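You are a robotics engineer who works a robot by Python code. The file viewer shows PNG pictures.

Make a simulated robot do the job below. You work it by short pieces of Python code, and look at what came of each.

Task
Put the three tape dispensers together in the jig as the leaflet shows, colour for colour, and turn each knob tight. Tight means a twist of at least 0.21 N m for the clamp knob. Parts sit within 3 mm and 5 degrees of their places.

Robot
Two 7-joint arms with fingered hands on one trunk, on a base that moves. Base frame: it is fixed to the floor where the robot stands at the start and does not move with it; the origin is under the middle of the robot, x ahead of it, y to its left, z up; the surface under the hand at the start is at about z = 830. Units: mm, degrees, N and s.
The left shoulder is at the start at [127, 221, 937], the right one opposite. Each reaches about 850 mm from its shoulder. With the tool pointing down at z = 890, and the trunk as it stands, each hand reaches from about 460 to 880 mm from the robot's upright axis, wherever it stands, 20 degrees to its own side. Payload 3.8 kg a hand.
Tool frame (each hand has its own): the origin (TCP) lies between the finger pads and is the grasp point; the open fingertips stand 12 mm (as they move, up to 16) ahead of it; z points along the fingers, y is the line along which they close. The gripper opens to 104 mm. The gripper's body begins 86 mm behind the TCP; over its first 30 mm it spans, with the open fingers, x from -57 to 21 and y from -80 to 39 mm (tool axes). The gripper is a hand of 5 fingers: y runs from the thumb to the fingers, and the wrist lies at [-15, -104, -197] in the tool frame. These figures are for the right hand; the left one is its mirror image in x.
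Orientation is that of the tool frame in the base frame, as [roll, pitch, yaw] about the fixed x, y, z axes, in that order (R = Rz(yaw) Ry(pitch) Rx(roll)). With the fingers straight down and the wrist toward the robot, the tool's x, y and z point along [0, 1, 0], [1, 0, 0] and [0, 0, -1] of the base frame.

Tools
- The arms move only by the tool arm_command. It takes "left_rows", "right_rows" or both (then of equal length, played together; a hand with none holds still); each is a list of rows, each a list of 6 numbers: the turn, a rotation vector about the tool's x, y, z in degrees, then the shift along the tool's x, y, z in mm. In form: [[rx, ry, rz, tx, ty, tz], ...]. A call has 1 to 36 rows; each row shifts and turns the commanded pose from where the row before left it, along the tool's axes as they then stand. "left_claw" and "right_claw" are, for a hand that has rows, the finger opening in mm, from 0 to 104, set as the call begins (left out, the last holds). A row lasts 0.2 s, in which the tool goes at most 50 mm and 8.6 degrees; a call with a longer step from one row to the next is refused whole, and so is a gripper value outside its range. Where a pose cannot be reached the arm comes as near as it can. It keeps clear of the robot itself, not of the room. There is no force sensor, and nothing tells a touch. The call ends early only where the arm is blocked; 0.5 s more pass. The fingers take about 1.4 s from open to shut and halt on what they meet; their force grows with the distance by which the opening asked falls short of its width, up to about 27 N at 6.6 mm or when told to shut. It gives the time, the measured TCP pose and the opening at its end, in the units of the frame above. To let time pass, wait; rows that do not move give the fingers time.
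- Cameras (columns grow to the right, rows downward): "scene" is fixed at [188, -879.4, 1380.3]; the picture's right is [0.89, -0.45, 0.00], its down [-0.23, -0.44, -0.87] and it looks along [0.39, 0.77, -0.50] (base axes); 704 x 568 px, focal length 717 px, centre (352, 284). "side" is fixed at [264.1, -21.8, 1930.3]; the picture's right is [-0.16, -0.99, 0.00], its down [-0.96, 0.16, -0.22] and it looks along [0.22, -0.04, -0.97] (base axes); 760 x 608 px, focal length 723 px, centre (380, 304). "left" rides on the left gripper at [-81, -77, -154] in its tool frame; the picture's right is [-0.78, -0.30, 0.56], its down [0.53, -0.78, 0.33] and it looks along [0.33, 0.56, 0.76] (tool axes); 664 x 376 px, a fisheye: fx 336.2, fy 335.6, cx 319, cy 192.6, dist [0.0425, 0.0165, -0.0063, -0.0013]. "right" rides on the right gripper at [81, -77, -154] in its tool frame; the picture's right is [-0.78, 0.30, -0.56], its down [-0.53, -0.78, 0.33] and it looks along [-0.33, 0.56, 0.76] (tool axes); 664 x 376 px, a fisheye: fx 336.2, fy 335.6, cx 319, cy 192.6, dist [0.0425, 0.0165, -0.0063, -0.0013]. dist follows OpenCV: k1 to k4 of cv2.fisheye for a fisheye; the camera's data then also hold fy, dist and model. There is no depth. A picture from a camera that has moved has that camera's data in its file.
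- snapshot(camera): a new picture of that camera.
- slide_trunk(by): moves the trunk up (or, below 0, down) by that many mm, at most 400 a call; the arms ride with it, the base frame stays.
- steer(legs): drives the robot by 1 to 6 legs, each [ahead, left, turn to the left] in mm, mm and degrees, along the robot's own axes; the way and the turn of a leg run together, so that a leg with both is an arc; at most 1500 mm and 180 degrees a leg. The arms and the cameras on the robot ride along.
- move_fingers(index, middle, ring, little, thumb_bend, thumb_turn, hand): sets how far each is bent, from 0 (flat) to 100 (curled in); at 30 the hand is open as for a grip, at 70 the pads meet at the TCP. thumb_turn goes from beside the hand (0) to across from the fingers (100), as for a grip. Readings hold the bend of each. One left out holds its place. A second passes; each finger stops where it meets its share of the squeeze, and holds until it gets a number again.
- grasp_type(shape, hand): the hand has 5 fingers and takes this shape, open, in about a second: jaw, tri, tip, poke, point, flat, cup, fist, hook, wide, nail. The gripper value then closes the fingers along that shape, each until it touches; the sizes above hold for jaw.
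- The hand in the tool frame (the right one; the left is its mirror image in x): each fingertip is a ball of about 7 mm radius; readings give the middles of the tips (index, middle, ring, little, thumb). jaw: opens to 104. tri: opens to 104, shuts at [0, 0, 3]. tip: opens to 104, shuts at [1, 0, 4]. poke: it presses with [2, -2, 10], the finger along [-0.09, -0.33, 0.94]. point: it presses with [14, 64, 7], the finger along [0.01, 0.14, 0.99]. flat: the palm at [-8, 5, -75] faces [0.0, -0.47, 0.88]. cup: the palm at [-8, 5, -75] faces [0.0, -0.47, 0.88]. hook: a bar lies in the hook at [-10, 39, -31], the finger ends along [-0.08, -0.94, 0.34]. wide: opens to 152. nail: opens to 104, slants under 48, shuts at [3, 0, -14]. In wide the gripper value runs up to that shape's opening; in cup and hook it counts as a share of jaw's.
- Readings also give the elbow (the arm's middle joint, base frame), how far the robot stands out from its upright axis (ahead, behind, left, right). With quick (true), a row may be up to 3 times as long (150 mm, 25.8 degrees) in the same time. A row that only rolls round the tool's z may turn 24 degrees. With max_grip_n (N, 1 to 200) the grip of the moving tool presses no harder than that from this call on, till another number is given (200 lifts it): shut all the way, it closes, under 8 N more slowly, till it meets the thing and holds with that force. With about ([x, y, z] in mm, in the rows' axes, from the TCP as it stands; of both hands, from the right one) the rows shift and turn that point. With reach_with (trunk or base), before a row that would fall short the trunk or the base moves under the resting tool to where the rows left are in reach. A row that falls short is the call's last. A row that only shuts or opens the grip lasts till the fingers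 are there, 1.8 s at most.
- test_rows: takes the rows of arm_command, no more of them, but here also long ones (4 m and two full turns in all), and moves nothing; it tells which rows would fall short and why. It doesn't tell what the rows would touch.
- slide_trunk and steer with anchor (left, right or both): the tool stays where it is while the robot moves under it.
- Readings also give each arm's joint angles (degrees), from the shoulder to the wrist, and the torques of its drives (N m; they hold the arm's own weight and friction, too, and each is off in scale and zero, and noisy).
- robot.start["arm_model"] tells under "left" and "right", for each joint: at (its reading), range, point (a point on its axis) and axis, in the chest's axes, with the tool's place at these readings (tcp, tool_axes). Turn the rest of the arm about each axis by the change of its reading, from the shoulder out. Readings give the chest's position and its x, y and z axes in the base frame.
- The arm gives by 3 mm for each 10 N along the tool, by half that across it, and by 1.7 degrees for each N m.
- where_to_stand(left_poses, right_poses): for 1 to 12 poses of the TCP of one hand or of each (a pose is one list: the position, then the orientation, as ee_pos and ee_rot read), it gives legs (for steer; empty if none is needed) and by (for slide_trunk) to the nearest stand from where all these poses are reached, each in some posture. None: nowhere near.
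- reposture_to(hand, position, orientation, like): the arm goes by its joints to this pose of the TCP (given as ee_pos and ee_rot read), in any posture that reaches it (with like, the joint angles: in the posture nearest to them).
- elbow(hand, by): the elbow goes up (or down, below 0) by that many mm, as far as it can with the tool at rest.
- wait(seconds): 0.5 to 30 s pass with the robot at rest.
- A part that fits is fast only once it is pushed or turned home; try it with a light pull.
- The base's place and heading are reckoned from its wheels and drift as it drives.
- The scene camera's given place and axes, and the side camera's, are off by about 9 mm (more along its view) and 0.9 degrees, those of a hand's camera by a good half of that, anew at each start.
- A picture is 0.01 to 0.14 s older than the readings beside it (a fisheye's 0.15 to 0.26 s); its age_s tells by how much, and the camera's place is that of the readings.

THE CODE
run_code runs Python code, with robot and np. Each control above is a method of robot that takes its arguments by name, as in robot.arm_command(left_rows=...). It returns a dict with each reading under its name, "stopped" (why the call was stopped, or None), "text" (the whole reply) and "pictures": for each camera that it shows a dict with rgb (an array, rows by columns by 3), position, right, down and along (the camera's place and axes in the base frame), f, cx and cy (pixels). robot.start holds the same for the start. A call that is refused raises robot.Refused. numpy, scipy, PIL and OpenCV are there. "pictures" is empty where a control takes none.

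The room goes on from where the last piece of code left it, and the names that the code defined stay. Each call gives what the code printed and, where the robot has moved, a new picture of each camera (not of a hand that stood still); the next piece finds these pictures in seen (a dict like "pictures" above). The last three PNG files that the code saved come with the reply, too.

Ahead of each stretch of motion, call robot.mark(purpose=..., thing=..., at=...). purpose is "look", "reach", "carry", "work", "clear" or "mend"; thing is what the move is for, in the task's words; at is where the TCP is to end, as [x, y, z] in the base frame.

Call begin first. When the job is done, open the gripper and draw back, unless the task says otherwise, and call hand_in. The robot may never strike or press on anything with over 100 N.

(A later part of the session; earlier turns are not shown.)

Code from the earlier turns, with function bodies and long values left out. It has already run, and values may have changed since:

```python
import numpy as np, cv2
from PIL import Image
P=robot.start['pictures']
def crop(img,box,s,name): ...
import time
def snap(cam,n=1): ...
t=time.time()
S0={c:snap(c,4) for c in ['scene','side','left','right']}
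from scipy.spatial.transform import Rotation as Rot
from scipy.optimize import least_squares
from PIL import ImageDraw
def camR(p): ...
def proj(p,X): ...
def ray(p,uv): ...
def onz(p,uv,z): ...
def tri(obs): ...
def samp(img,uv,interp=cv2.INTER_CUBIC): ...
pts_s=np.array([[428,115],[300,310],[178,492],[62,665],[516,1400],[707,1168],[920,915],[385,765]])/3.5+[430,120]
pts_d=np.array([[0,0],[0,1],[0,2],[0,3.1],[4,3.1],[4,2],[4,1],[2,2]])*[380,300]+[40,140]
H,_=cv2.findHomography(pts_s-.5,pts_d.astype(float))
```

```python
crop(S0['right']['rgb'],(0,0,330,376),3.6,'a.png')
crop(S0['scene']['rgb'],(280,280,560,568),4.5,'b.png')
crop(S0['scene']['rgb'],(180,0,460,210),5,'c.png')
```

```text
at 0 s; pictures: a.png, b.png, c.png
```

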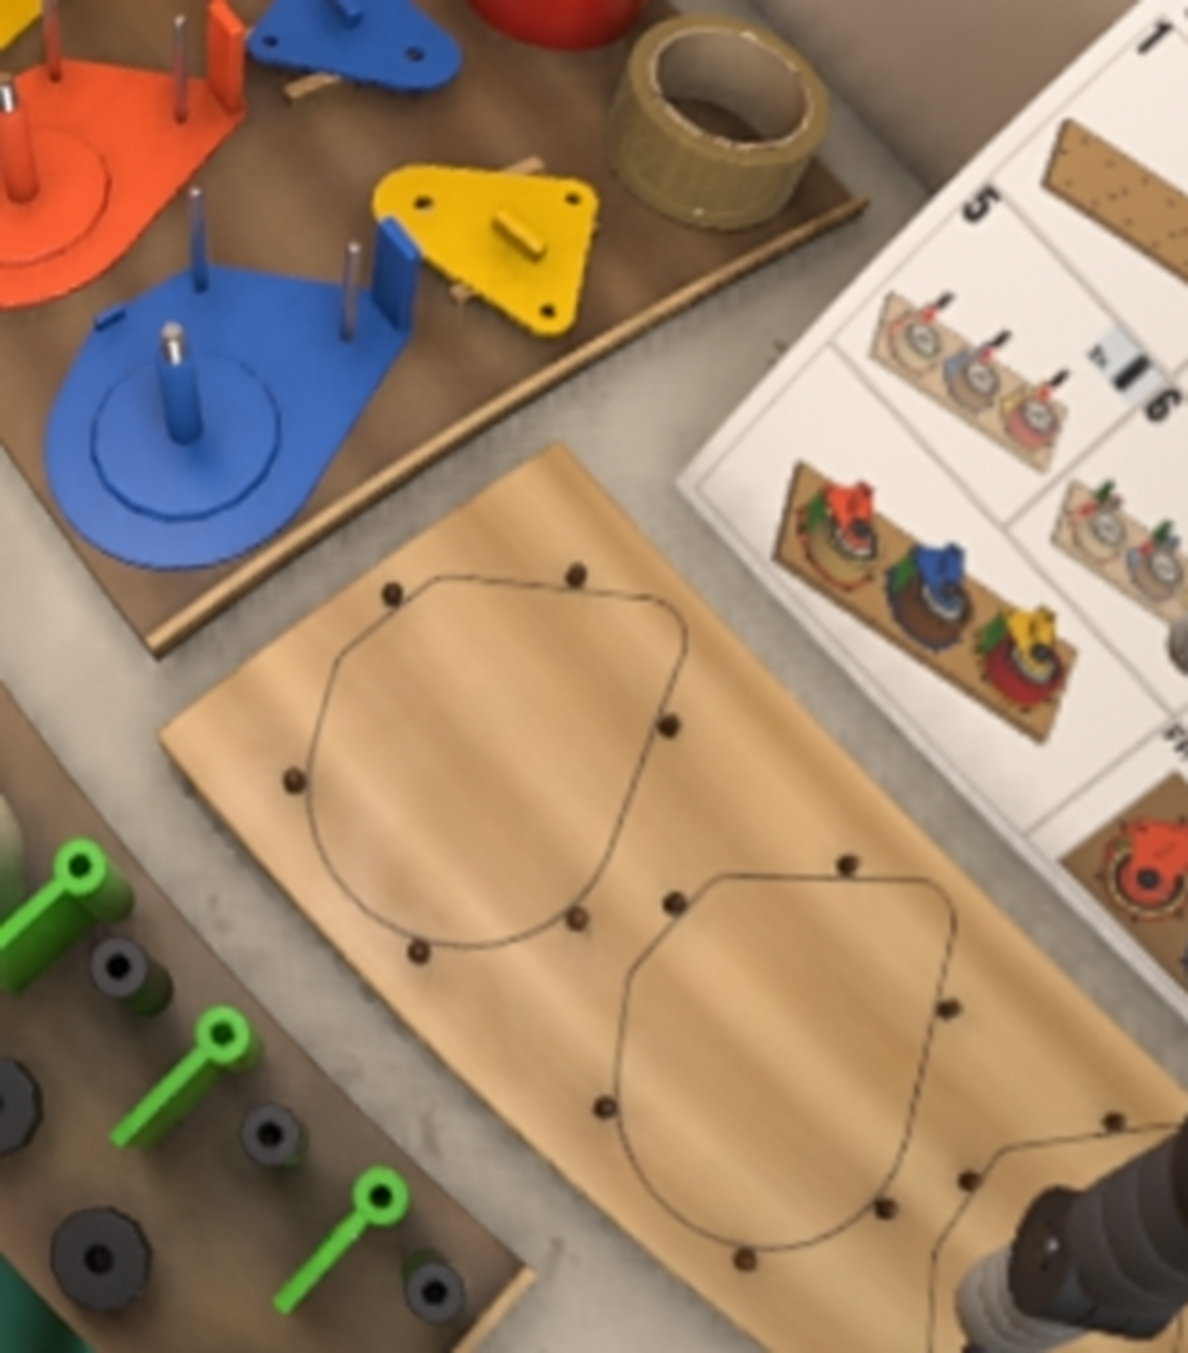

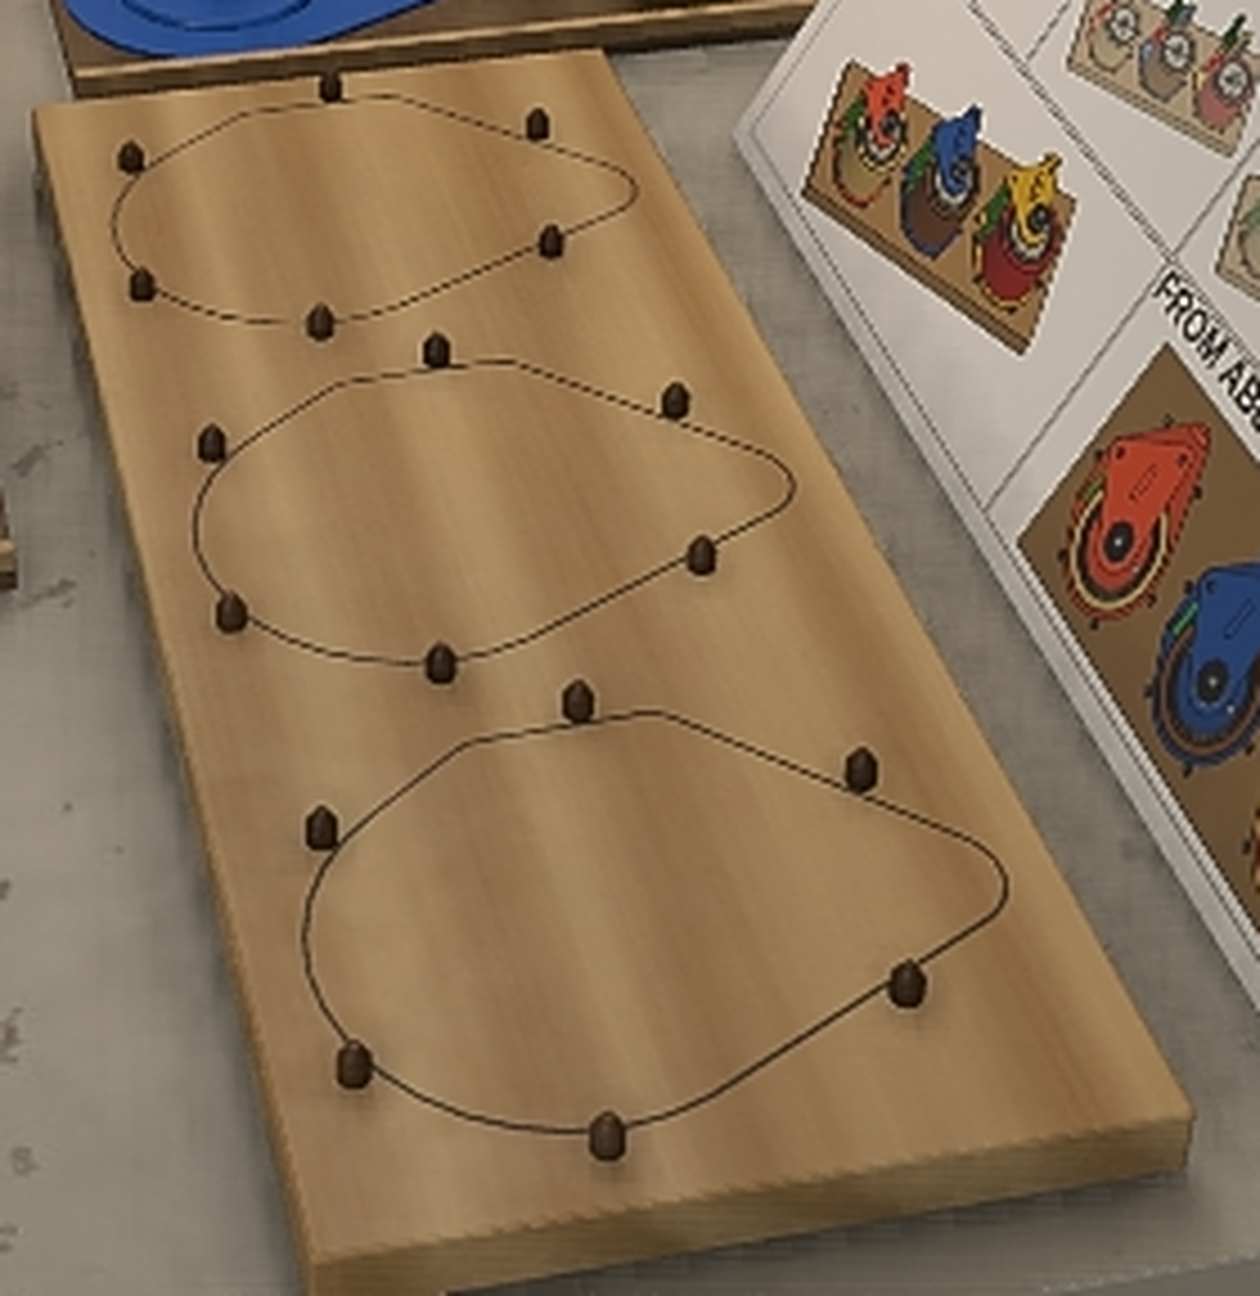

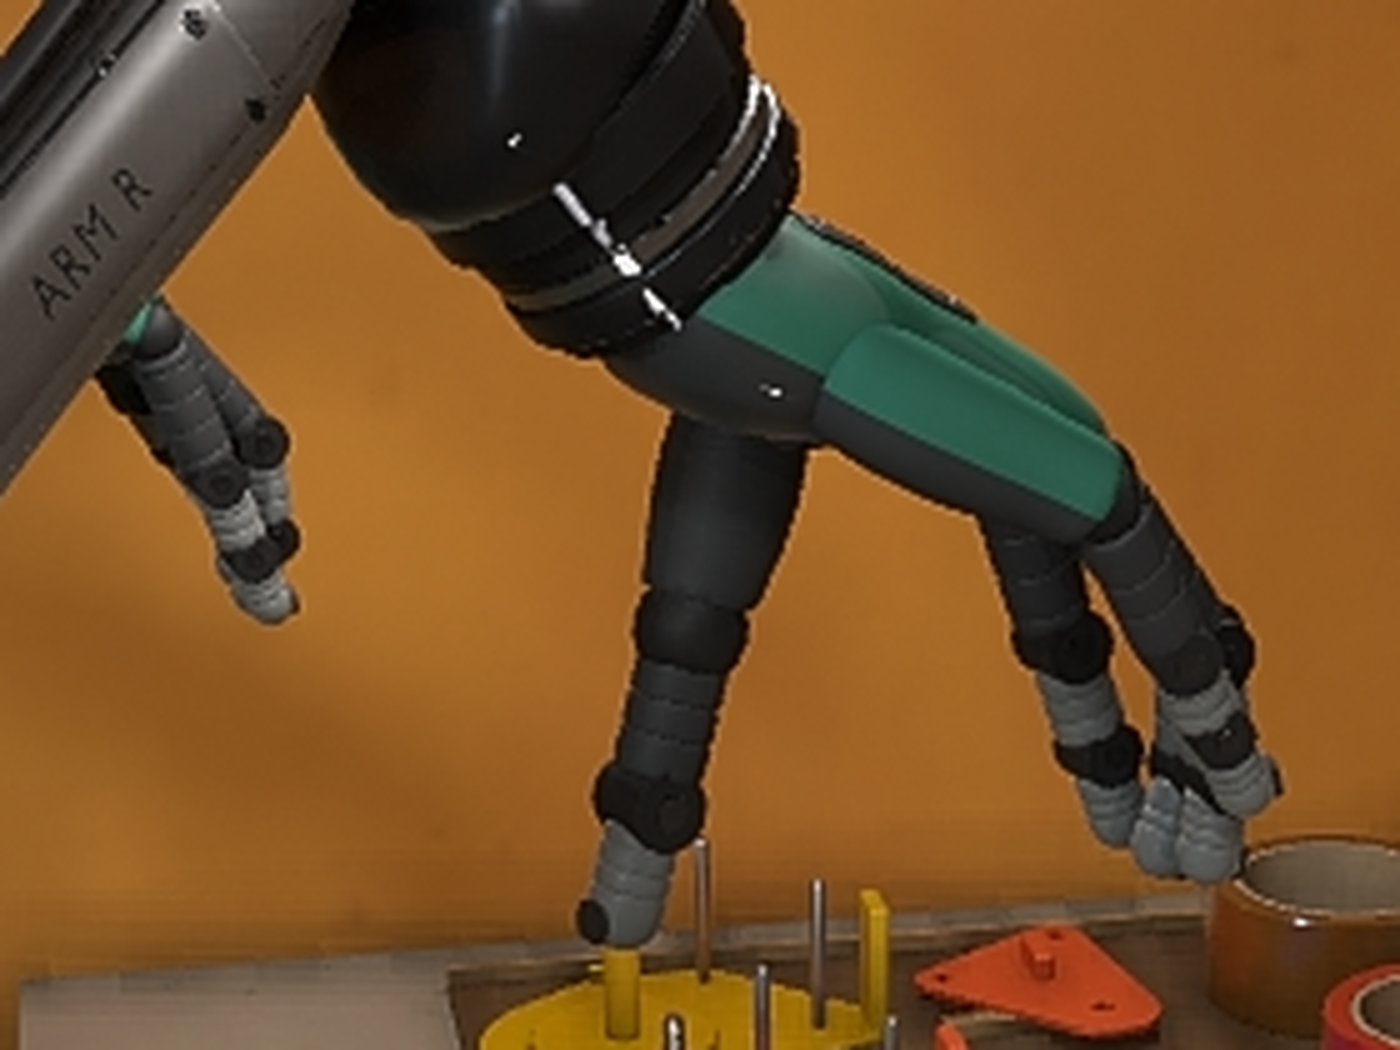

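```python
OB={c:{} for c in S0}
def add(c,org,s,d):
    for k,v in d.items(): OB[c][k]=np.array(v)/s+np.array(org)
add('side',(80,30),4.5,dict(crA=(201,392),crB=(410,414),crC=(272,544),cbA=(577,429),cbB=(787,451),cbC=(654,581),cyC=(1098,450),cyB=(989,596),cyA=(1203,587),
   tyA=(252,631),tyC=(73,714),trA=(647,675),trC=(468,758),tbA=(1055,719),tbC=(879,803)))
add('side',(200,290),4.8,dict(H2=(428,232),H3=(686,310),F1=(866,180),F2=(1077,204),F3=(1289,226),R1=(959,222),R2=(1171,245),R3=(1385,270),K1=(917,436),K2=(1096,478),K3=(1315,511)))
add('side',(355,175),4.6,dict(p1a=(239,153),p1b=(429,210),p1c=(489,430),p1d=(391,557),p1e=(182,515),p1f=(114,307),p2a=(678,200),p2c=(935,478),p2d=(842,606),p2e=(631,563),p2f=(555,354),p3f=(1001,401),p3e=(1081,612),p3d=(1294,655),J1=(106,47),J2=(42,577)))
add('scene',(170,150),4,dict(crA=(884,148),crB=(921,204),crC=(793,182),cbA=(958,254),cbB=(1004,323),cbC=(861,296),cyB=(949,412),cyC=(1112,433),cyA=(1028,495),H1=(184,328),H2=(235,425),H3=(204,530),F1=(342,577),F2=(358,676),F3=(379,786),R1=(319,625),R2=(335,729),R3=(352,846),K1=(141,725),K2=(122,822),K3=(117,951),
   tyC=(601,73),tyA=(694,105),trC=(650,174),trA=(753,215),tbC=(705,302),tbA=(823,352)))
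add('scene',(280,280),4.5,dict(p1f=(330,88),p1a=(537,125),p1b=(551,242),p1c=(319,323),p1d=(141,286),p1e=(131,158),p2f=(436,351),p2a=(676,401),p2b=(702,555),p2c=(440,664),p2d=(231,613),p2e=(211,444),p3f=(578,702),p3a=(861,770),p3b=(907,985),p3c=(607,1137),p3d=(353,1065),p3e=(321,829),J1=(603,49),J2=(32,108)))
add('left',(240,0),3.4,dict(crB=(176,337),cbB=(397,222),cbA=(269,287),cyC=(594,109),cyA=(709,136),cyB=(563,218),H1=(524,925),H2=(797,806),H3=(1081,777),F1=(1190,573),F2=(1385,505),R1=(1296,573),K1=(1327,817),p1a=(995,147),p1b=(1159,114),p1c=(1323,236),p1d=(1321,367),p1e=(1131,413),p1f=(973,289),p2f=(1318,30),p2e=(1326,160),J1=(853,145),J2=(1037,526),tbC=(529,340),tbA=(640,213)))
add('right',(0,0),3.6,dict(cbC=(271,41),cbB=(414,53),cyB=(423,203),cyC=(572,199),cyA=(548,310),p1f=(392,594),p1a=(576,575),p1b=(668,725),p1c=(576,918),p1d=(418,951),p1e=(294,780),p2f=(674,903),p2a=(847,864),p2b=(948,1008),p2c=(885,1208),p2d=(744,1259),p2e=(604,1107),p3f=(969,1181),p3a=(1114,1121),F1=(79,865),F2=(222,1033),F3=(381,1195),R1=(118,966),R2=(270,1134),R3=(434,1292),K3=(98,1259),J1=(560,441),J2=(160,733),tbC=(196,191),tbA=(354,246),trA=(180,20)))
def blob(img,uv,r=3.5,it=4):
    g=img.astype(float).max(2) if img.ndim==3 else img
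    uv=np.array(uv,float)
    for i in range(it):
        a=np.arange(-r,r+.01,.25); X,Y=np.meshgrid(a,a); m=X**2+Y**2<=r*r
        v=samp(g.astype(np.float32),np.stack([X+uv[0],Y+uv[1]],-1),cv2.INTER_LINEAR)
        lo=v[m].min(); hi=np.percentile(v[m&(X**2+Y**2>(r*.8)**2)],50)
        w=np.clip((lo+.7*(hi-lo)-v)/(.35*(hi-lo)+1e-6),0,1)*m
        uv=uv+[(w*X).sum()/w.sum(),(w*Y).sum()/w.sum()]
    return uv
def Rof(rot): return Rot.from_euler('xyz',rot,degrees=True).as_matrix()
def adj(p,x):
    q=dict(p); q['position']=p['position']+x[:3]; D=Rot.from_rotvec(np.radians(x[3:6])).as_matrix()
    for k in ('right','down','along'): q[k]=D@p[k]
    return q
cams=list(S0)
names=sorted({k for c in cams for k in OB[c]})
X0={}
for k in names:
    ob=[(S0[c],OB[c][k]) for c in cams if k in OB[c]]
    X0[k]=tri(ob)[0] if len(ob)>1 else onz(ob[0][0],ob[0][1],850)
def grp(k): return k[0]
def ba(x,off=0):
    C={c:adj(S0[c],x[6*i:6*i+6]) for i,c in enumerate(cams)}
    X={k:x[24+3*i:27+3*i] for i,k in enumerate(names)}
    r=[]
    for c in cams:
        ks=list(OB[c]); r.append(((proj(C[c],np.array([X[k] for k in ks]))-np.array([OB[c][k] for k in ks])-off)/.3).ravel())
    for i,c in enumerate(cams):
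        s=[5.2]*3+[.52]*3 if c in('scene','side') else [3]*3+[.3]*3
        r.append(x[6*i:6*i+6]/s)
    for g in 'cptHFRKJ':
        z=np.array([X[k][2] for k in names if k[0]==g]); r.append((z-z.mean())/.2)
    return np.concatenate(r)
x0=np.concatenate([np.zeros(24)]+[X0[k] for k in names])
for off in (0,-.5):
    s=least_squares(ba,x0,loss='soft_l1',kwargs=dict(off=off)); print(off,s.cost); print(s.x[:24].reshape(4,6).round(2))
s=least_squares(ba,x0,loss='soft_l1')
C={c:adj(S0[c],s.x[6*i:6*i+6]) for i,c in enumerate(cams)}
X={k:s.x[24+3*i:27+3*i] for i,k in enumerate(names)}
np.set_printoptions(precision=2,suppress=True,linewidth=150)
for k in names: print(k,X[k],[ (c,(proj(C[c],X[k])-OB[c][k]).round(1).tolist()) for c in cams if k in OB[c]])
```

```text
0 729.4034755798601
[[-7.33  2.84  1.86  0.55 -0.26 -0.21]
 [ 1.71 -4.96 -0.07 -0.14  0.85 -0.23]
 [-0.71  1.26 -3.42 -0.01  0.31  0.32]
 [ 1.83 -0.82  2.05 -0.25 -0.53  0.09]]
-0.5 730.7341108924244
[[-6.8   2.82  1.9   0.5  -0.26 -0.21]
 [ 1.51 -5.04 -0.11 -0.16  0.88 -0.2 ]
 [-0.7   1.28 -3.52 -0.03  0.42  0.35]
 [ 1.84 -0.83  2.11 -0.33 -0.52  0.07]]
F1 [449.88 -63.15 892.78] [('scene', [-0.1, -0.1]), ('side', [-0.1, -0.1]), ('left', [0.0, 0.2]), ('right', [0.2, -0.0])]
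F2 [ 432.14 -125.34  892.72] [('scene', [-0.0, -0.1]), ('side', [0.1, -0.1]), ('left', [-0.1, -0.0]), ('right', [-0.1, 0.1])]
F3 [ 415.07 -187.58  892.76] [('scene', [-0.2, 0.1]), ('side', [0.2, -0.2]), ('right', [-0.1, -0.1])]
H1 [466.64 162.32 888.82] [('scene', [0.4, -0.0]), ('left', [0.0, 0.2])]
H2 [456.67  70.64 888.78] [('scene', [0.0, -0.1]), ('side', [-0.1, -0.1]), ('left', [0.2, 0.0])]
H3 [420.17  -3.19 888.82] [('scene', [-0.1, 0.1]), ('side', [0.0, -0.1]), ('left', [-0.0, 0.0])]
J1 [682.16 -98.47 854.2 ] [('scene', [-0.4, 0.6]), ('side', [-0.1, -0.0]), ('left', [-0.4, -1.2]), ('right', [0.0, 0.1])]
J2 [502.02 -46.85 854.17] [('scene', [0.4, 0.1]), ('side', [-0.1, 0.0]), ('left', [0.4, -0.1]), ('right', [-1.0, -0.1])]
K1 [374.09 -66.72 856.84] [('scene', [-0.4, 0.2]), ('side', [-0.0, 0.1]), ('left', [-0.2, -0.3])]
K2 [ 352.4  -118.93  856.83] [('scene', [0.0, 0.1]), ('side', [-0.1, -0.0])]
K3 [ 349.76 -120.89  856.7 ] [('scene', [-0.3, -30.7]), ('side', [-44.1, -5.3]), ('right', [0.4, 2.4])]
R1 [432.13 -89.12 892.6 ] [('scene', [-0.0, -0.2]), ('side', [0.2, 0.2]), ('left', [-0.1, -0.0]), ('right', [0.0, -0.0])]
R2 [ 414.69 -151.37  892.62] [('scene', [-0.0, -0.0]), ('side', [0.3, 0.1]), ('right', [-0.0, -0.2])]
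R3 [ 396.91 -213.45  892.69] [('scene', [-0.1, 0.2]), ('side', [0.0, -0.1]), ('right', [-0.1, -0.1])]
cbA [828.01 153.91 852.34] [('scene', [0.1, 0.0]), ('side', [0.0, 0.0]), ('left', [-0.0, 0.0])]
cbB [807.37  81.1  852.35] [('scene', [0.1, -0.1]), ('side', [-0.0, 0.0]), ('left', [-0.1, 0.2]), ('right', [0.2, 0.2])]
cbC [765.89 133.82 852.33] [('scene', [0.2, -0.0]), ('side', [0.0, 0.0]), ('right', [-0.2, 0.0])]
crA [864.11 284.89 852.3 ] [('scene', [0.0, -0.2]), ('side', [0.0, 0.1])]
crB [843.36 212.21 852.37] [('scene', [0.4, 0.1]), ('side', [-0.1, 0.1]), ('left', [0.0, 0.1])]
crC [801.92 265.5  852.32] [('scene', [-0.0, -0.1]), ('side', [0.0, -0.0])]
cyA [732.12 -57.08 852.29] [('scene', [0.1, -0.3]), ('side', [-0.2, -0.0]), ('left', [0.2, -0.0]), ('right', [-0.0, 0.1])]
cyB [741.21  17.93 852.34] [('scene', [-0.1, -0.1]), ('side', [-0.1, -0.1]), ('left', [0.3, 0.4]), ('right', [0.2, -0.1])]
cyC [789.84 -28.37 852.31] [('scene', [-0.2, -0.0]), ('side', [-0.1, -0.0]), ('left', [0.2, 0.1]), ('right', [0.4, -0.1])]
p1a [ 635.23 -136.29  859.18] [('scene', [-0.1, 0.1]), ('side', [-0.1, -0.0]), ('left', [-0.0, -0.1]), ('right', [0.0, 0.0])]
p1b [ 604.81 -195.99  859.22] [('scene', [-0.1, 0.1]), ('side', [-0.2, -0.0]), ('left', [-0.1, 0.0]), ('right', [0.3, 0.1])]
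p1c [ 525.34 -201.79  859.18] [('scene', [0.2, -0.0]), ('side', [0.1, 0.4]), ('left', [-0.2, -0.1]), ('right', [-0.1, 0.1])]
p1d [ 488.07 -161.54  859.18] [('scene', [0.1, -0.1]), ('side', [-0.0, 0.4]), ('left', [-0.2, -0.1]), ('right', [-0.0, 0.2])]
p1e [514.09 -96.3  859.22] [('scene', [0.0, 0.1]), ('side', [0.2, -0.1]), ('left', [-0.1, 0.1]), ('right', [-0.1, 0.0])]
p1f [588.43 -85.68 859.12] [('scene', [-0.0, -0.2]), ('side', [0.0, 0.0]), ('left', [0.0, -0.2]), ('right', [-0.1, 0.0])]
p2a [ 594.83 -279.79  859.18] [('scene', [-0.1, 0.0]), ('side', [-0.2, -0.2]), ('right', [0.2, 0.1])]
p2b [ 564.74 -339.16  859.18] [('scene', [-0.1, 0.0]), ('right', [0.1, -0.1])]
p2c [ 485.13 -345.29  859.17] [('scene', [0.1, -0.1]), ('side', [0.3, 0.2]), ('right', [-0.2, -0.0])]
p2d [ 447.85 -304.91  859.22] [('scene', [0.1, 0.1]), ('side', [-0.2, 0.1]), ('right', [0.1, 0.1])]
p2e [ 473.76 -239.49  859.22] [('scene', [0.4, -0.0]), ('side', [-0.0, -0.1]), ('left', [49.3, 35.8]), ('right', [-0.0, -0.2])]
p2f [ 548.36 -228.86  859.18] [('scene', [0.2, -0.1]), ('side', [0.2, -0.2]), ('left', [1.9, 38.2]), ('right', [-0.1, -0.3])]
p3a [ 554.56 -423.24  859.18] [('scene', [0.0, -0.0]), ('right', [-0.0, 0.0])]
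p3b [ 523.99 -483.14  859.19] [('scene', [-0.0, 0.0])]
p3c [ 444.51 -489.03  859.19] [('scene', [0.0, 0.0])]
p3d [ 407.17 -448.35  859.2 ] [('scene', [0.1, -0.0]), ('side', [-0.0, 0.2])]
p3e [ 433.08 -382.73  859.16] [('scene', [-0.0, -0.1]), ('side', [0.1, -0.0])]
p3f [ 507.71 -372.6   859.18] [('scene', [-0.1, -0.0]), ('side', [0.1, -0.0]), ('right', [-0.0, -0.1])]
tbA [671.61   0.2  902.01] [('scene', [-0.1, 0.1]), ('side', [0.1, 0.3]), ('left', [-0.4, -0.1]), ('right', [0.1, 0.0])]
tbC [651.99  62.22 901.97] [('scene', [0.1, 0.2]), ('side', [0.1, 0.2]), ('left', [-0.1, -0.7]), ('right', [-0.3, -0.1])]
trA [710.12 132.7  902.01] [('scene', [-0.1, 0.2]), ('side', [0.1, -0.2]), ('right', [-0.1, -0.0])]
trC [690.81 195.05 902.01] [('scene', [-0.4, 0.1]), ('side', [0.0, -0.3])]
tyA [746.94 261.82 902.04] [('scene', [0.1, 0.2]), ('side', [-0.1, 0.1])]
tyC [727.3  323.35 901.97] [('scene', [-0.0, -0.2]), ('side', [0.0, 0.0])]
at 0 s; pictures: none, as the robot has not moved
```

```python
OB['right']['K2']=OB['right'].pop('K3')
OB['left']['p2a']=OB['left'].pop('p2f'); OB['left']['p2f']=OB['left'].pop('p2e')
s=least_squares(ba,s.x,loss='soft_l1'); print(s.cost); print(s.x[:24].reshape(4,6))
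C={c:adj(S0[c],s.x[6*i:6*i+6]) for i,c in enumerate(cams)}
X={k:s.x[24+3*i:27+3*i] for i,k in enumerate(names)}
for k in names: print(k,X[k],end='; ')
def tips(r,h): return np.array(r[h+'_fingertips'])@Rof(r[h+'_ee_rot']).T+r[h+'_ee_pos']
def view(p,box,s,name=None,pts=None,lines=None,balls=None,gain=1.0,gamma=1.0):
    img=p['rgb']
    if gain!=1 or gamma!=1: img=np.clip(255*(img/255.*gain)**gamma,0,255).astype(np.uint8)
    box=[int(round(b)) for b in box]
    im=Image.fromarray(img).crop(box); im=im.resize((int(im.width*s),int(im.height*s)),Image.BICUBIC)
    d=ImageDraw.Draw(im); f=lambda P:(proj(p,np.array(P,float))-box[:2])*s
    if pts is not None:
        for q in f(pts): d.line([q[0]-5,q[1],q[0]+5,q[1]],fill=(0,255,255)); d.line([q[0],q[1]-5,q[0],q[1]+5],fill=(0,255,255))
    for L in (lines or []): d.line([tuple(q) for q in f(L)],fill=(0,255,255))
    for B in (balls if balls is not None else []):
        dd=B-p['position']; dd/=np.linalg.norm(dd); a=np.cross(dd,[0,0.3,1]); a/=np.linalg.norm(a); b=np.cross(dd,a); t=np.linspace(0,2*np.pi,30)[:,None]
        d.line([tuple(q) for q in f(B+7*(np.cos(t)*a+np.sin(t)*b))],fill=(255,0,255))
    if name: im.save(name)
    return im
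def sheet(ims,name,cols=None):
    cols=cols or len(ims); rows=[ims[i:i+cols] for i in range(0,len(ims),cols)]
    W=max(sum(i.width for i in r) for r in rows); Hh=sum(max(i.height for i in r) for r in rows)
    o=Image.new('RGB',(W,Hh)); y=0
    for r in rows:
        x=0
        for i in r: o.paste(i,(x,y)); x+=i.width
        y+=max(i.height for i in r)
    o.save(name)
st=robot.start; TP=np.vstack([tips(st,'left'),tips(st,'right')])
view(C['scene'],(200,80,460,210),5.5,'a.png',balls=TP)
sheet([view(C['side'],(140,255,240,320),7,balls=TP),view(C['side'],(510,135,610,290),7,balls=TP)],'b.png')
sheet([view(C['left'],(200,110,400,376),4,balls=TP[:5]),view(C['right'],(240,130,440,376),4,balls=TP[5:])],'c.png')
```

```text
41.27793411952709
[[-7.28  3.08  1.9   0.55 -0.26 -0.24]
 [ 1.52 -6.71  0.43 -0.03  0.82 -0.21]
 [-0.69  0.96 -3.84  0.02  0.24  0.41]
 [ 1.89 -0.43  1.93 -0.25 -0.59  0.06]]
F1 [450.36 -62.92 892.85]; F2 [ 432.65 -125.06  892.79]; F3 [ 415.49 -187.28  892.82]; H1 [466.89 162.25 889.  ]; H2 [457.05  70.75 888.95]; H3 [420.62  -3.06 888.99]; J1 [682.75 -98.17 854.23]; J2 [502.54 -46.58 854.21]; K1 [374.58 -66.5  857.31]; K2 [ 352.63 -118.97  857.33]; K3 [ 331.77 -183.5   857.35]; R1 [432.64 -88.86 892.67]; R2 [ 415.13 -151.06  892.67]; R3 [ 397.33 -213.14  892.74]; cbA [828.93 154.55 852.19]; cbB [808.25  81.6  852.21]; cbC [766.75 134.34 852.2 ]; crA [865.19 285.72 852.16]; crB [844.32 212.94 852.23]; crC [802.88 266.27 852.17]; cyA [732.85 -56.72 852.16]; cyB [741.97  18.34 852.21]; cyC [790.64 -27.95 852.17]; p1a [ 635.82 -135.97  859.15]; p1b [ 605.39 -195.64  859.18]; p1c [ 525.9  -201.47  859.15]; p1d [ 488.63 -161.22  859.16]; p1e [514.62 -96.   859.21]; p1f [588.98 -85.38 859.1 ]; p2a [ 595.3  -279.6   859.19]; p2b [ 565.17 -338.9   859.15]; p2c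 [ 485.55 -344.99  859.14]; p2d [ 448.27 -304.58  859.18]; p2e [ 473.91 -239.22  859.2 ]; p2f [ 548.56 -228.74  859.18]; p3a [ 554.95 -423.    859.15]; p3b [ 524.35 -482.93  859.16]; p3c [ 444.83 -488.79  859.16]; p3d [ 407.53 -448.05  859.16]; p3e [ 433.46 -382.45  859.13]; p3f [ 508.12 -372.31  859.14]; tbA [672.21   0.52 901.96]; tbC [652.59  62.52 901.93]; trA [710.85 133.11 901.97]; trC [691.55 195.56 901.96]; tyA [747.79 262.45 901.99]; tyC [728.17 324.09 901.92];
at 0 s; pictures: a.png, b.png, c.png
```

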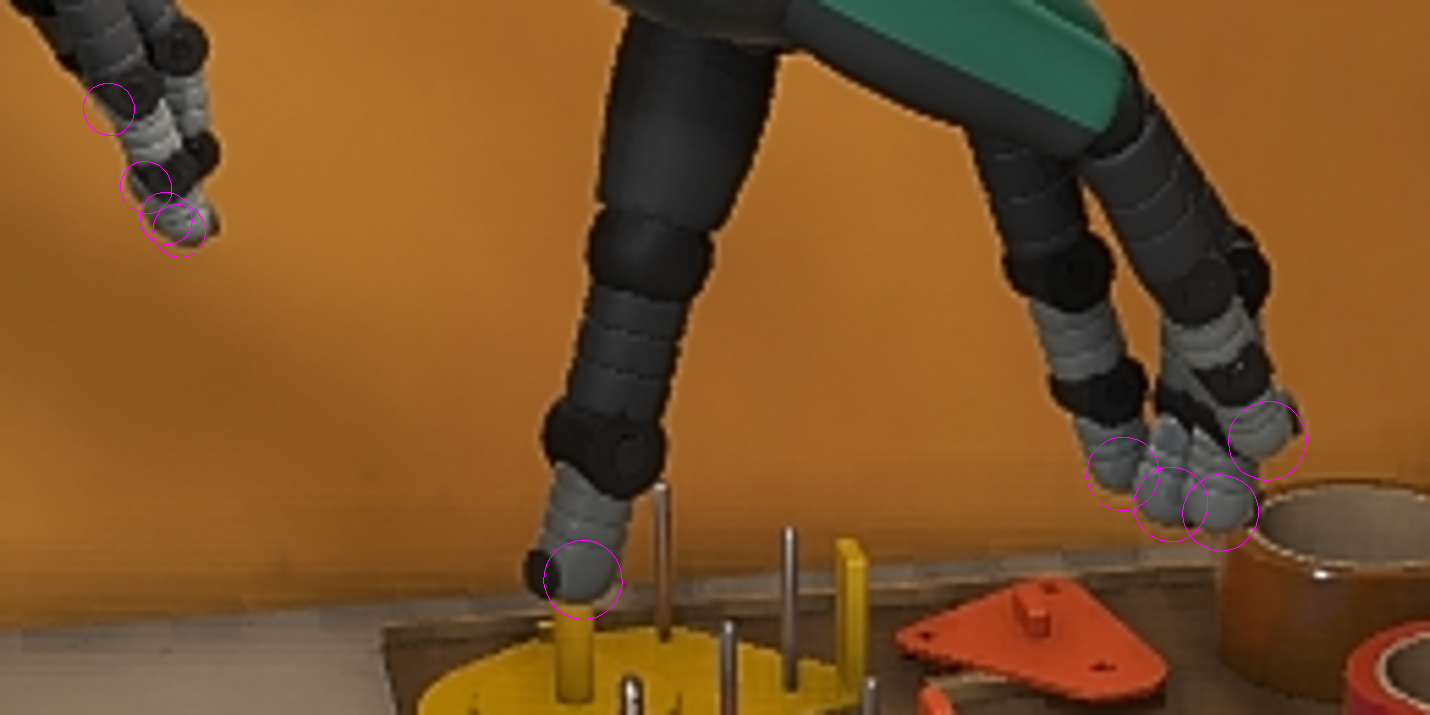

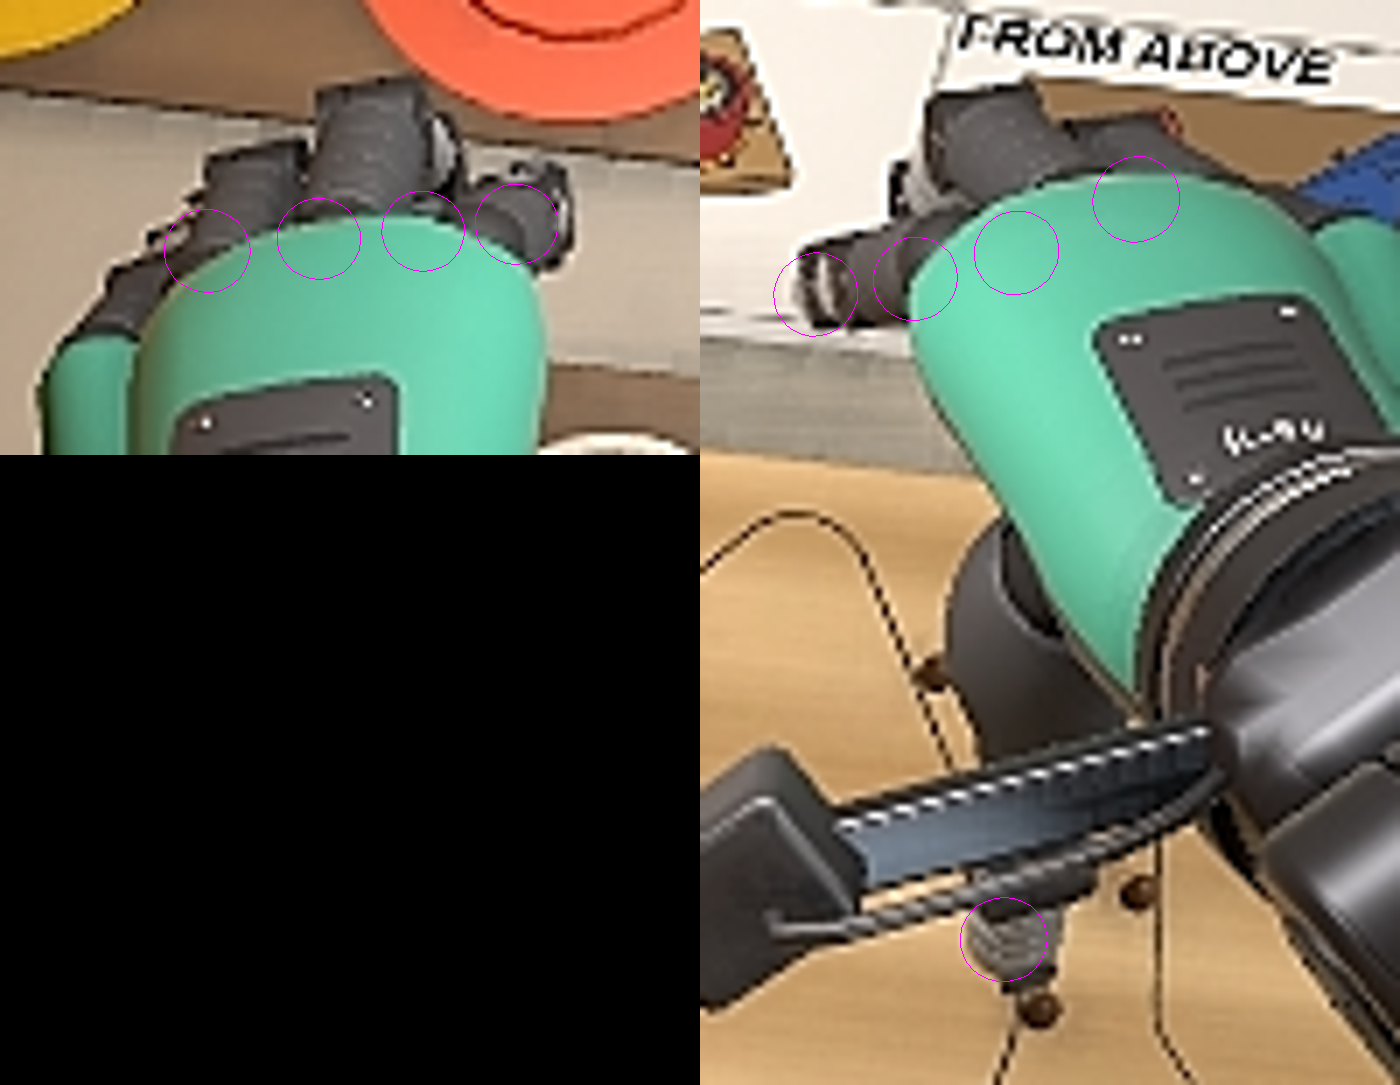

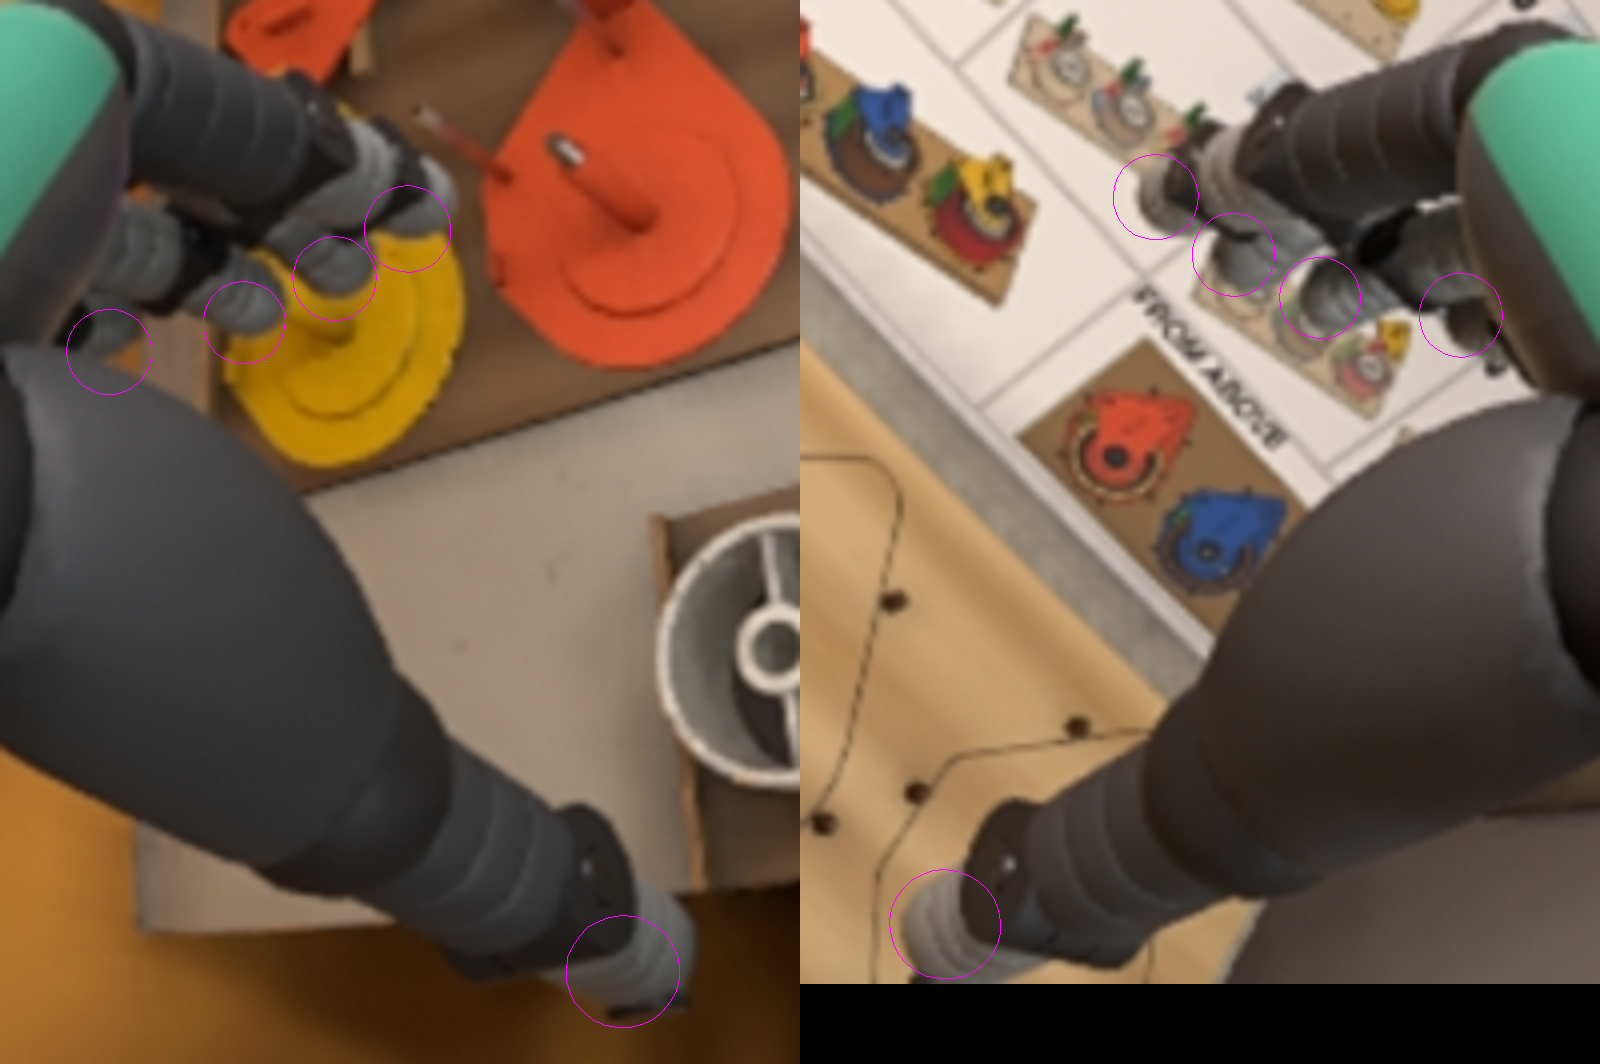

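```python
d=np.mean([X['p3'+k]-X['p1'+k] for k in 'abcdef'],0); TH=np.degrees(np.arctan2(d[1],d[0]))+90; print(TH,np.linalg.norm(d)/2)
def Rz(a): return Rot.from_euler('z',a,degrees=True).as_matrix()
RT=Rz(TH)
def T2B(P): return np.asarray(P,float)@RT.T
def B2T(P): return np.asarray(P,float)@RT
def ortho(p,u0,u1,v0,v1,z,s=4,name=None,grid=10,gamma=1,pts=None,lines=None):
    # table axes: u up, v left
    U=np.arange(u1,u0,-1/s)-.5/s; V=np.arange(v1,v0,-1/s)-.5/s
    VV,UU=np.meshgrid(V,U); Pw=T2B(np.stack([UU,VV,np.full_like(UU,z)],-1))
    img=samp(p['rgb'],proj(p,Pw))
    if gamma!=1: img=(255*(img/255.)**gamma).astype(np.uint8)
    im=Image.fromarray(img); d=ImageDraw.Draw(im)
    if grid:
        for u in np.arange(np.ceil(u0/grid)*grid,u1,grid):
            for v in np.arange(np.ceil(v0/grid)*grid,v1,grid):
                x,y=(v1-v)*s,(u1-u)*s; d.rectangle([x-1,y-1,x,y],fill=(0,255,255))
            if round(u/grid)%2==0: d.text((0,(u1-u)*s-5),str(int(u)),fill=(255,255,255))
        for v in np.arange(np.ceil(v0/grid)*grid,v1,grid):
            if round(v/grid)%2==0: d.text(((v1-v)*s-8,0),str(int(v)),fill=(255,255,255))
    for q in (pts if pts is not None else []):
        x,y=(v1-q[1])*s,(u1-q[0])*s; d.line([x-6,y,x+6,y],fill=(255,0,255)); d.line([x,y-6,x,y+6],fill=(255,0,255))
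    for L in (lines or []): d.line([((v1-q[1])*s,(u1-q[0])*s) for q in L],fill=(255,0,255))
    if name: im.save(name)
    return im
XT={k:B2T(v) for k,v in X.items()}
for k in names: print(k,XT[k],end='; ')
ortho(C['side'],490,720,-140,280,842,3.6,'a.png')
ortho(C['side'],490,720,-140,280,854.2,3.6,'b.png')
# base points of pins, etc.
def T(*ob): 
    x,r=tri([(C[c],np.array(uv)/s+np.array(o)) for c,o,s,uv in ob]); return B2T(x).round(1),r.round(1)
sd=lambda *uv:('side',(80,30),4.5,uv); sc=lambda *uv:('scene',(170,150),4,uv); lf=lambda *uv:('left',(240,0),3.4,uv); rt=lambda *uv:('right',(0,0),3.6,uv)
print()
print('blue pinA base',T(sd(1067,781),sc(821,484),lf(680,296),rt(349,336)))
print('blue pinC base',T(sd(901,861),sc(706,431),lf(579,411),rt(201,287)))
print('blue stud top',T(sd(1020,926),sc(630,355),lf(690,357),rt(172,332)))
print('red stud top',T(sd(603,877),sc(579,216),lf(335,494)))
print('blue spindle base',T(sd(1040,985),sc(633,495),lf(732,442),rt(185,432)))
print('blue blade top',T(sd(1066,668),sc(875,366),lf(631,191),rt(402,238)))
print('tray corner',T(sd(1203,1165),sc(506,603),lf(943,530),rt(158,660)))
print('yellow tab',T(sd(1105,541),sc(1031,432),lf(626,142),rt(521,232)))
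```

```text
-15.764634794496814 149.0956591831451
F1 [450.52  61.81 892.85]; F2 [450.35  -2.81 892.79]; F3 [450.75 -67.35 892.82]; H1 [405.25 283.   889.  ]; H2 [420.64 192.26 888.95]; H3 [405.63 111.33 888.99]; J1 [683.74  91.02 854.23]; J2 [496.29  91.7  854.21]; K1 [378.56  37.77 857.31]; K2 [371.69 -18.69 857.33]; K3 [369.14 -86.46 857.35]; R1 [440.51  32.02 892.67]; R2 [440.56 -32.6  892.67]; R3 [440.29 -97.17 892.74]; cbA [755.76 373.94 852.19]; cbB [755.67 298.12 852.21]; cbC [701.41 337.6  852.2 ]; crA [755.02 510.03 852.16]; crB [754.71 434.32 852.23]; crC [700.34 474.38 852.17]; cyA [720.69 144.52 852.16]; cyB [709.08 219.23 852.21]; cyC [768.5  187.91 852.17]; p1a [648.84  41.89 859.15]; p1b [635.77 -23.81 859.18]; p1c [560.85 -51.01 859.15]; p1d [514.05 -22.4  859.16]; p1e [521.34  47.42 859.21]; p1f [590.02  77.85 859.1 ]; p2a [ 648.87 -107.35  859.19]; p2b [ 635.99 -172.61  859.15]; p2c [ 561.01 -200.1   859.14]; p2d [ 514.16 -171.34  859.18]; p2e [ 521.07 -101.46  859.2 ]; p2f [590.07 -71.1  859.18]; p3a [ 649.   -256.32  859.15]; p3b [ 635.83 -322.3   859.16]; p3c [ 560.9  -349.55  859.16]; p3d [ 513.93 -320.48  859.16]; p3e [ 521.06 -250.29  859.13]; p3f [ 590.16 -220.26  859.14]; tbA [646.78 183.13 901.96]; tbC [611.06 237.47 901.93]; trA [647.95 321.23 901.97]; trC [612.4  376.08 901.96]; tyA [648.35 455.75 901.99]; tyC [612.73 509.73 901.92]; 
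blue pinA base (array([647.4, 183.4, 844.6]), array([ 0.3, -0.7,  0.2, -0.4,  0.3,  0.7, -0.3,  0. ]))
blue pinC base (array([611.3, 237.9, 844.6]), array([-0. , -0.5,  0.1, -0.4,  0.6,  0.7,  0. , -0.2]))
blue stud top (array([571.7, 184. , 907.6]), array([ 0.4,  0.6,  0.2,  0. , -0.7, -0.3, -0.1,  0.3]))
red stud top (array([573.8, 322.9, 907.5]), array([ 0.2,  0.2,  0.3, -0.1, -0.2,  0.1]))
blue spindle base (array([570.9, 183.1, 847.2]), array([ 0.2, -0.3, -0.2,  0.1,  0.2,  0.3,  0.1, -0.3]))
blue blade top (array([668.3, 183.1, 893.3]), array([-0.1,  0.4,  0.3,  0.4,  0.1, -0.5, -0.4, -0.4]))
tray corner (array([513.4, 120. , 839.7]), array([ 0. ,  0.9,  0.6,  1. ,  0.7, -0.8, -1.2, -1.2]))
yellow tab (array([731.3, 179.9, 859.8]), array([ 0.1, -0.3, -0.4,  0.3, -0.2, -0.3, -0.1,  0. ]))
at 0 s; pictures: a.png, b.png
```

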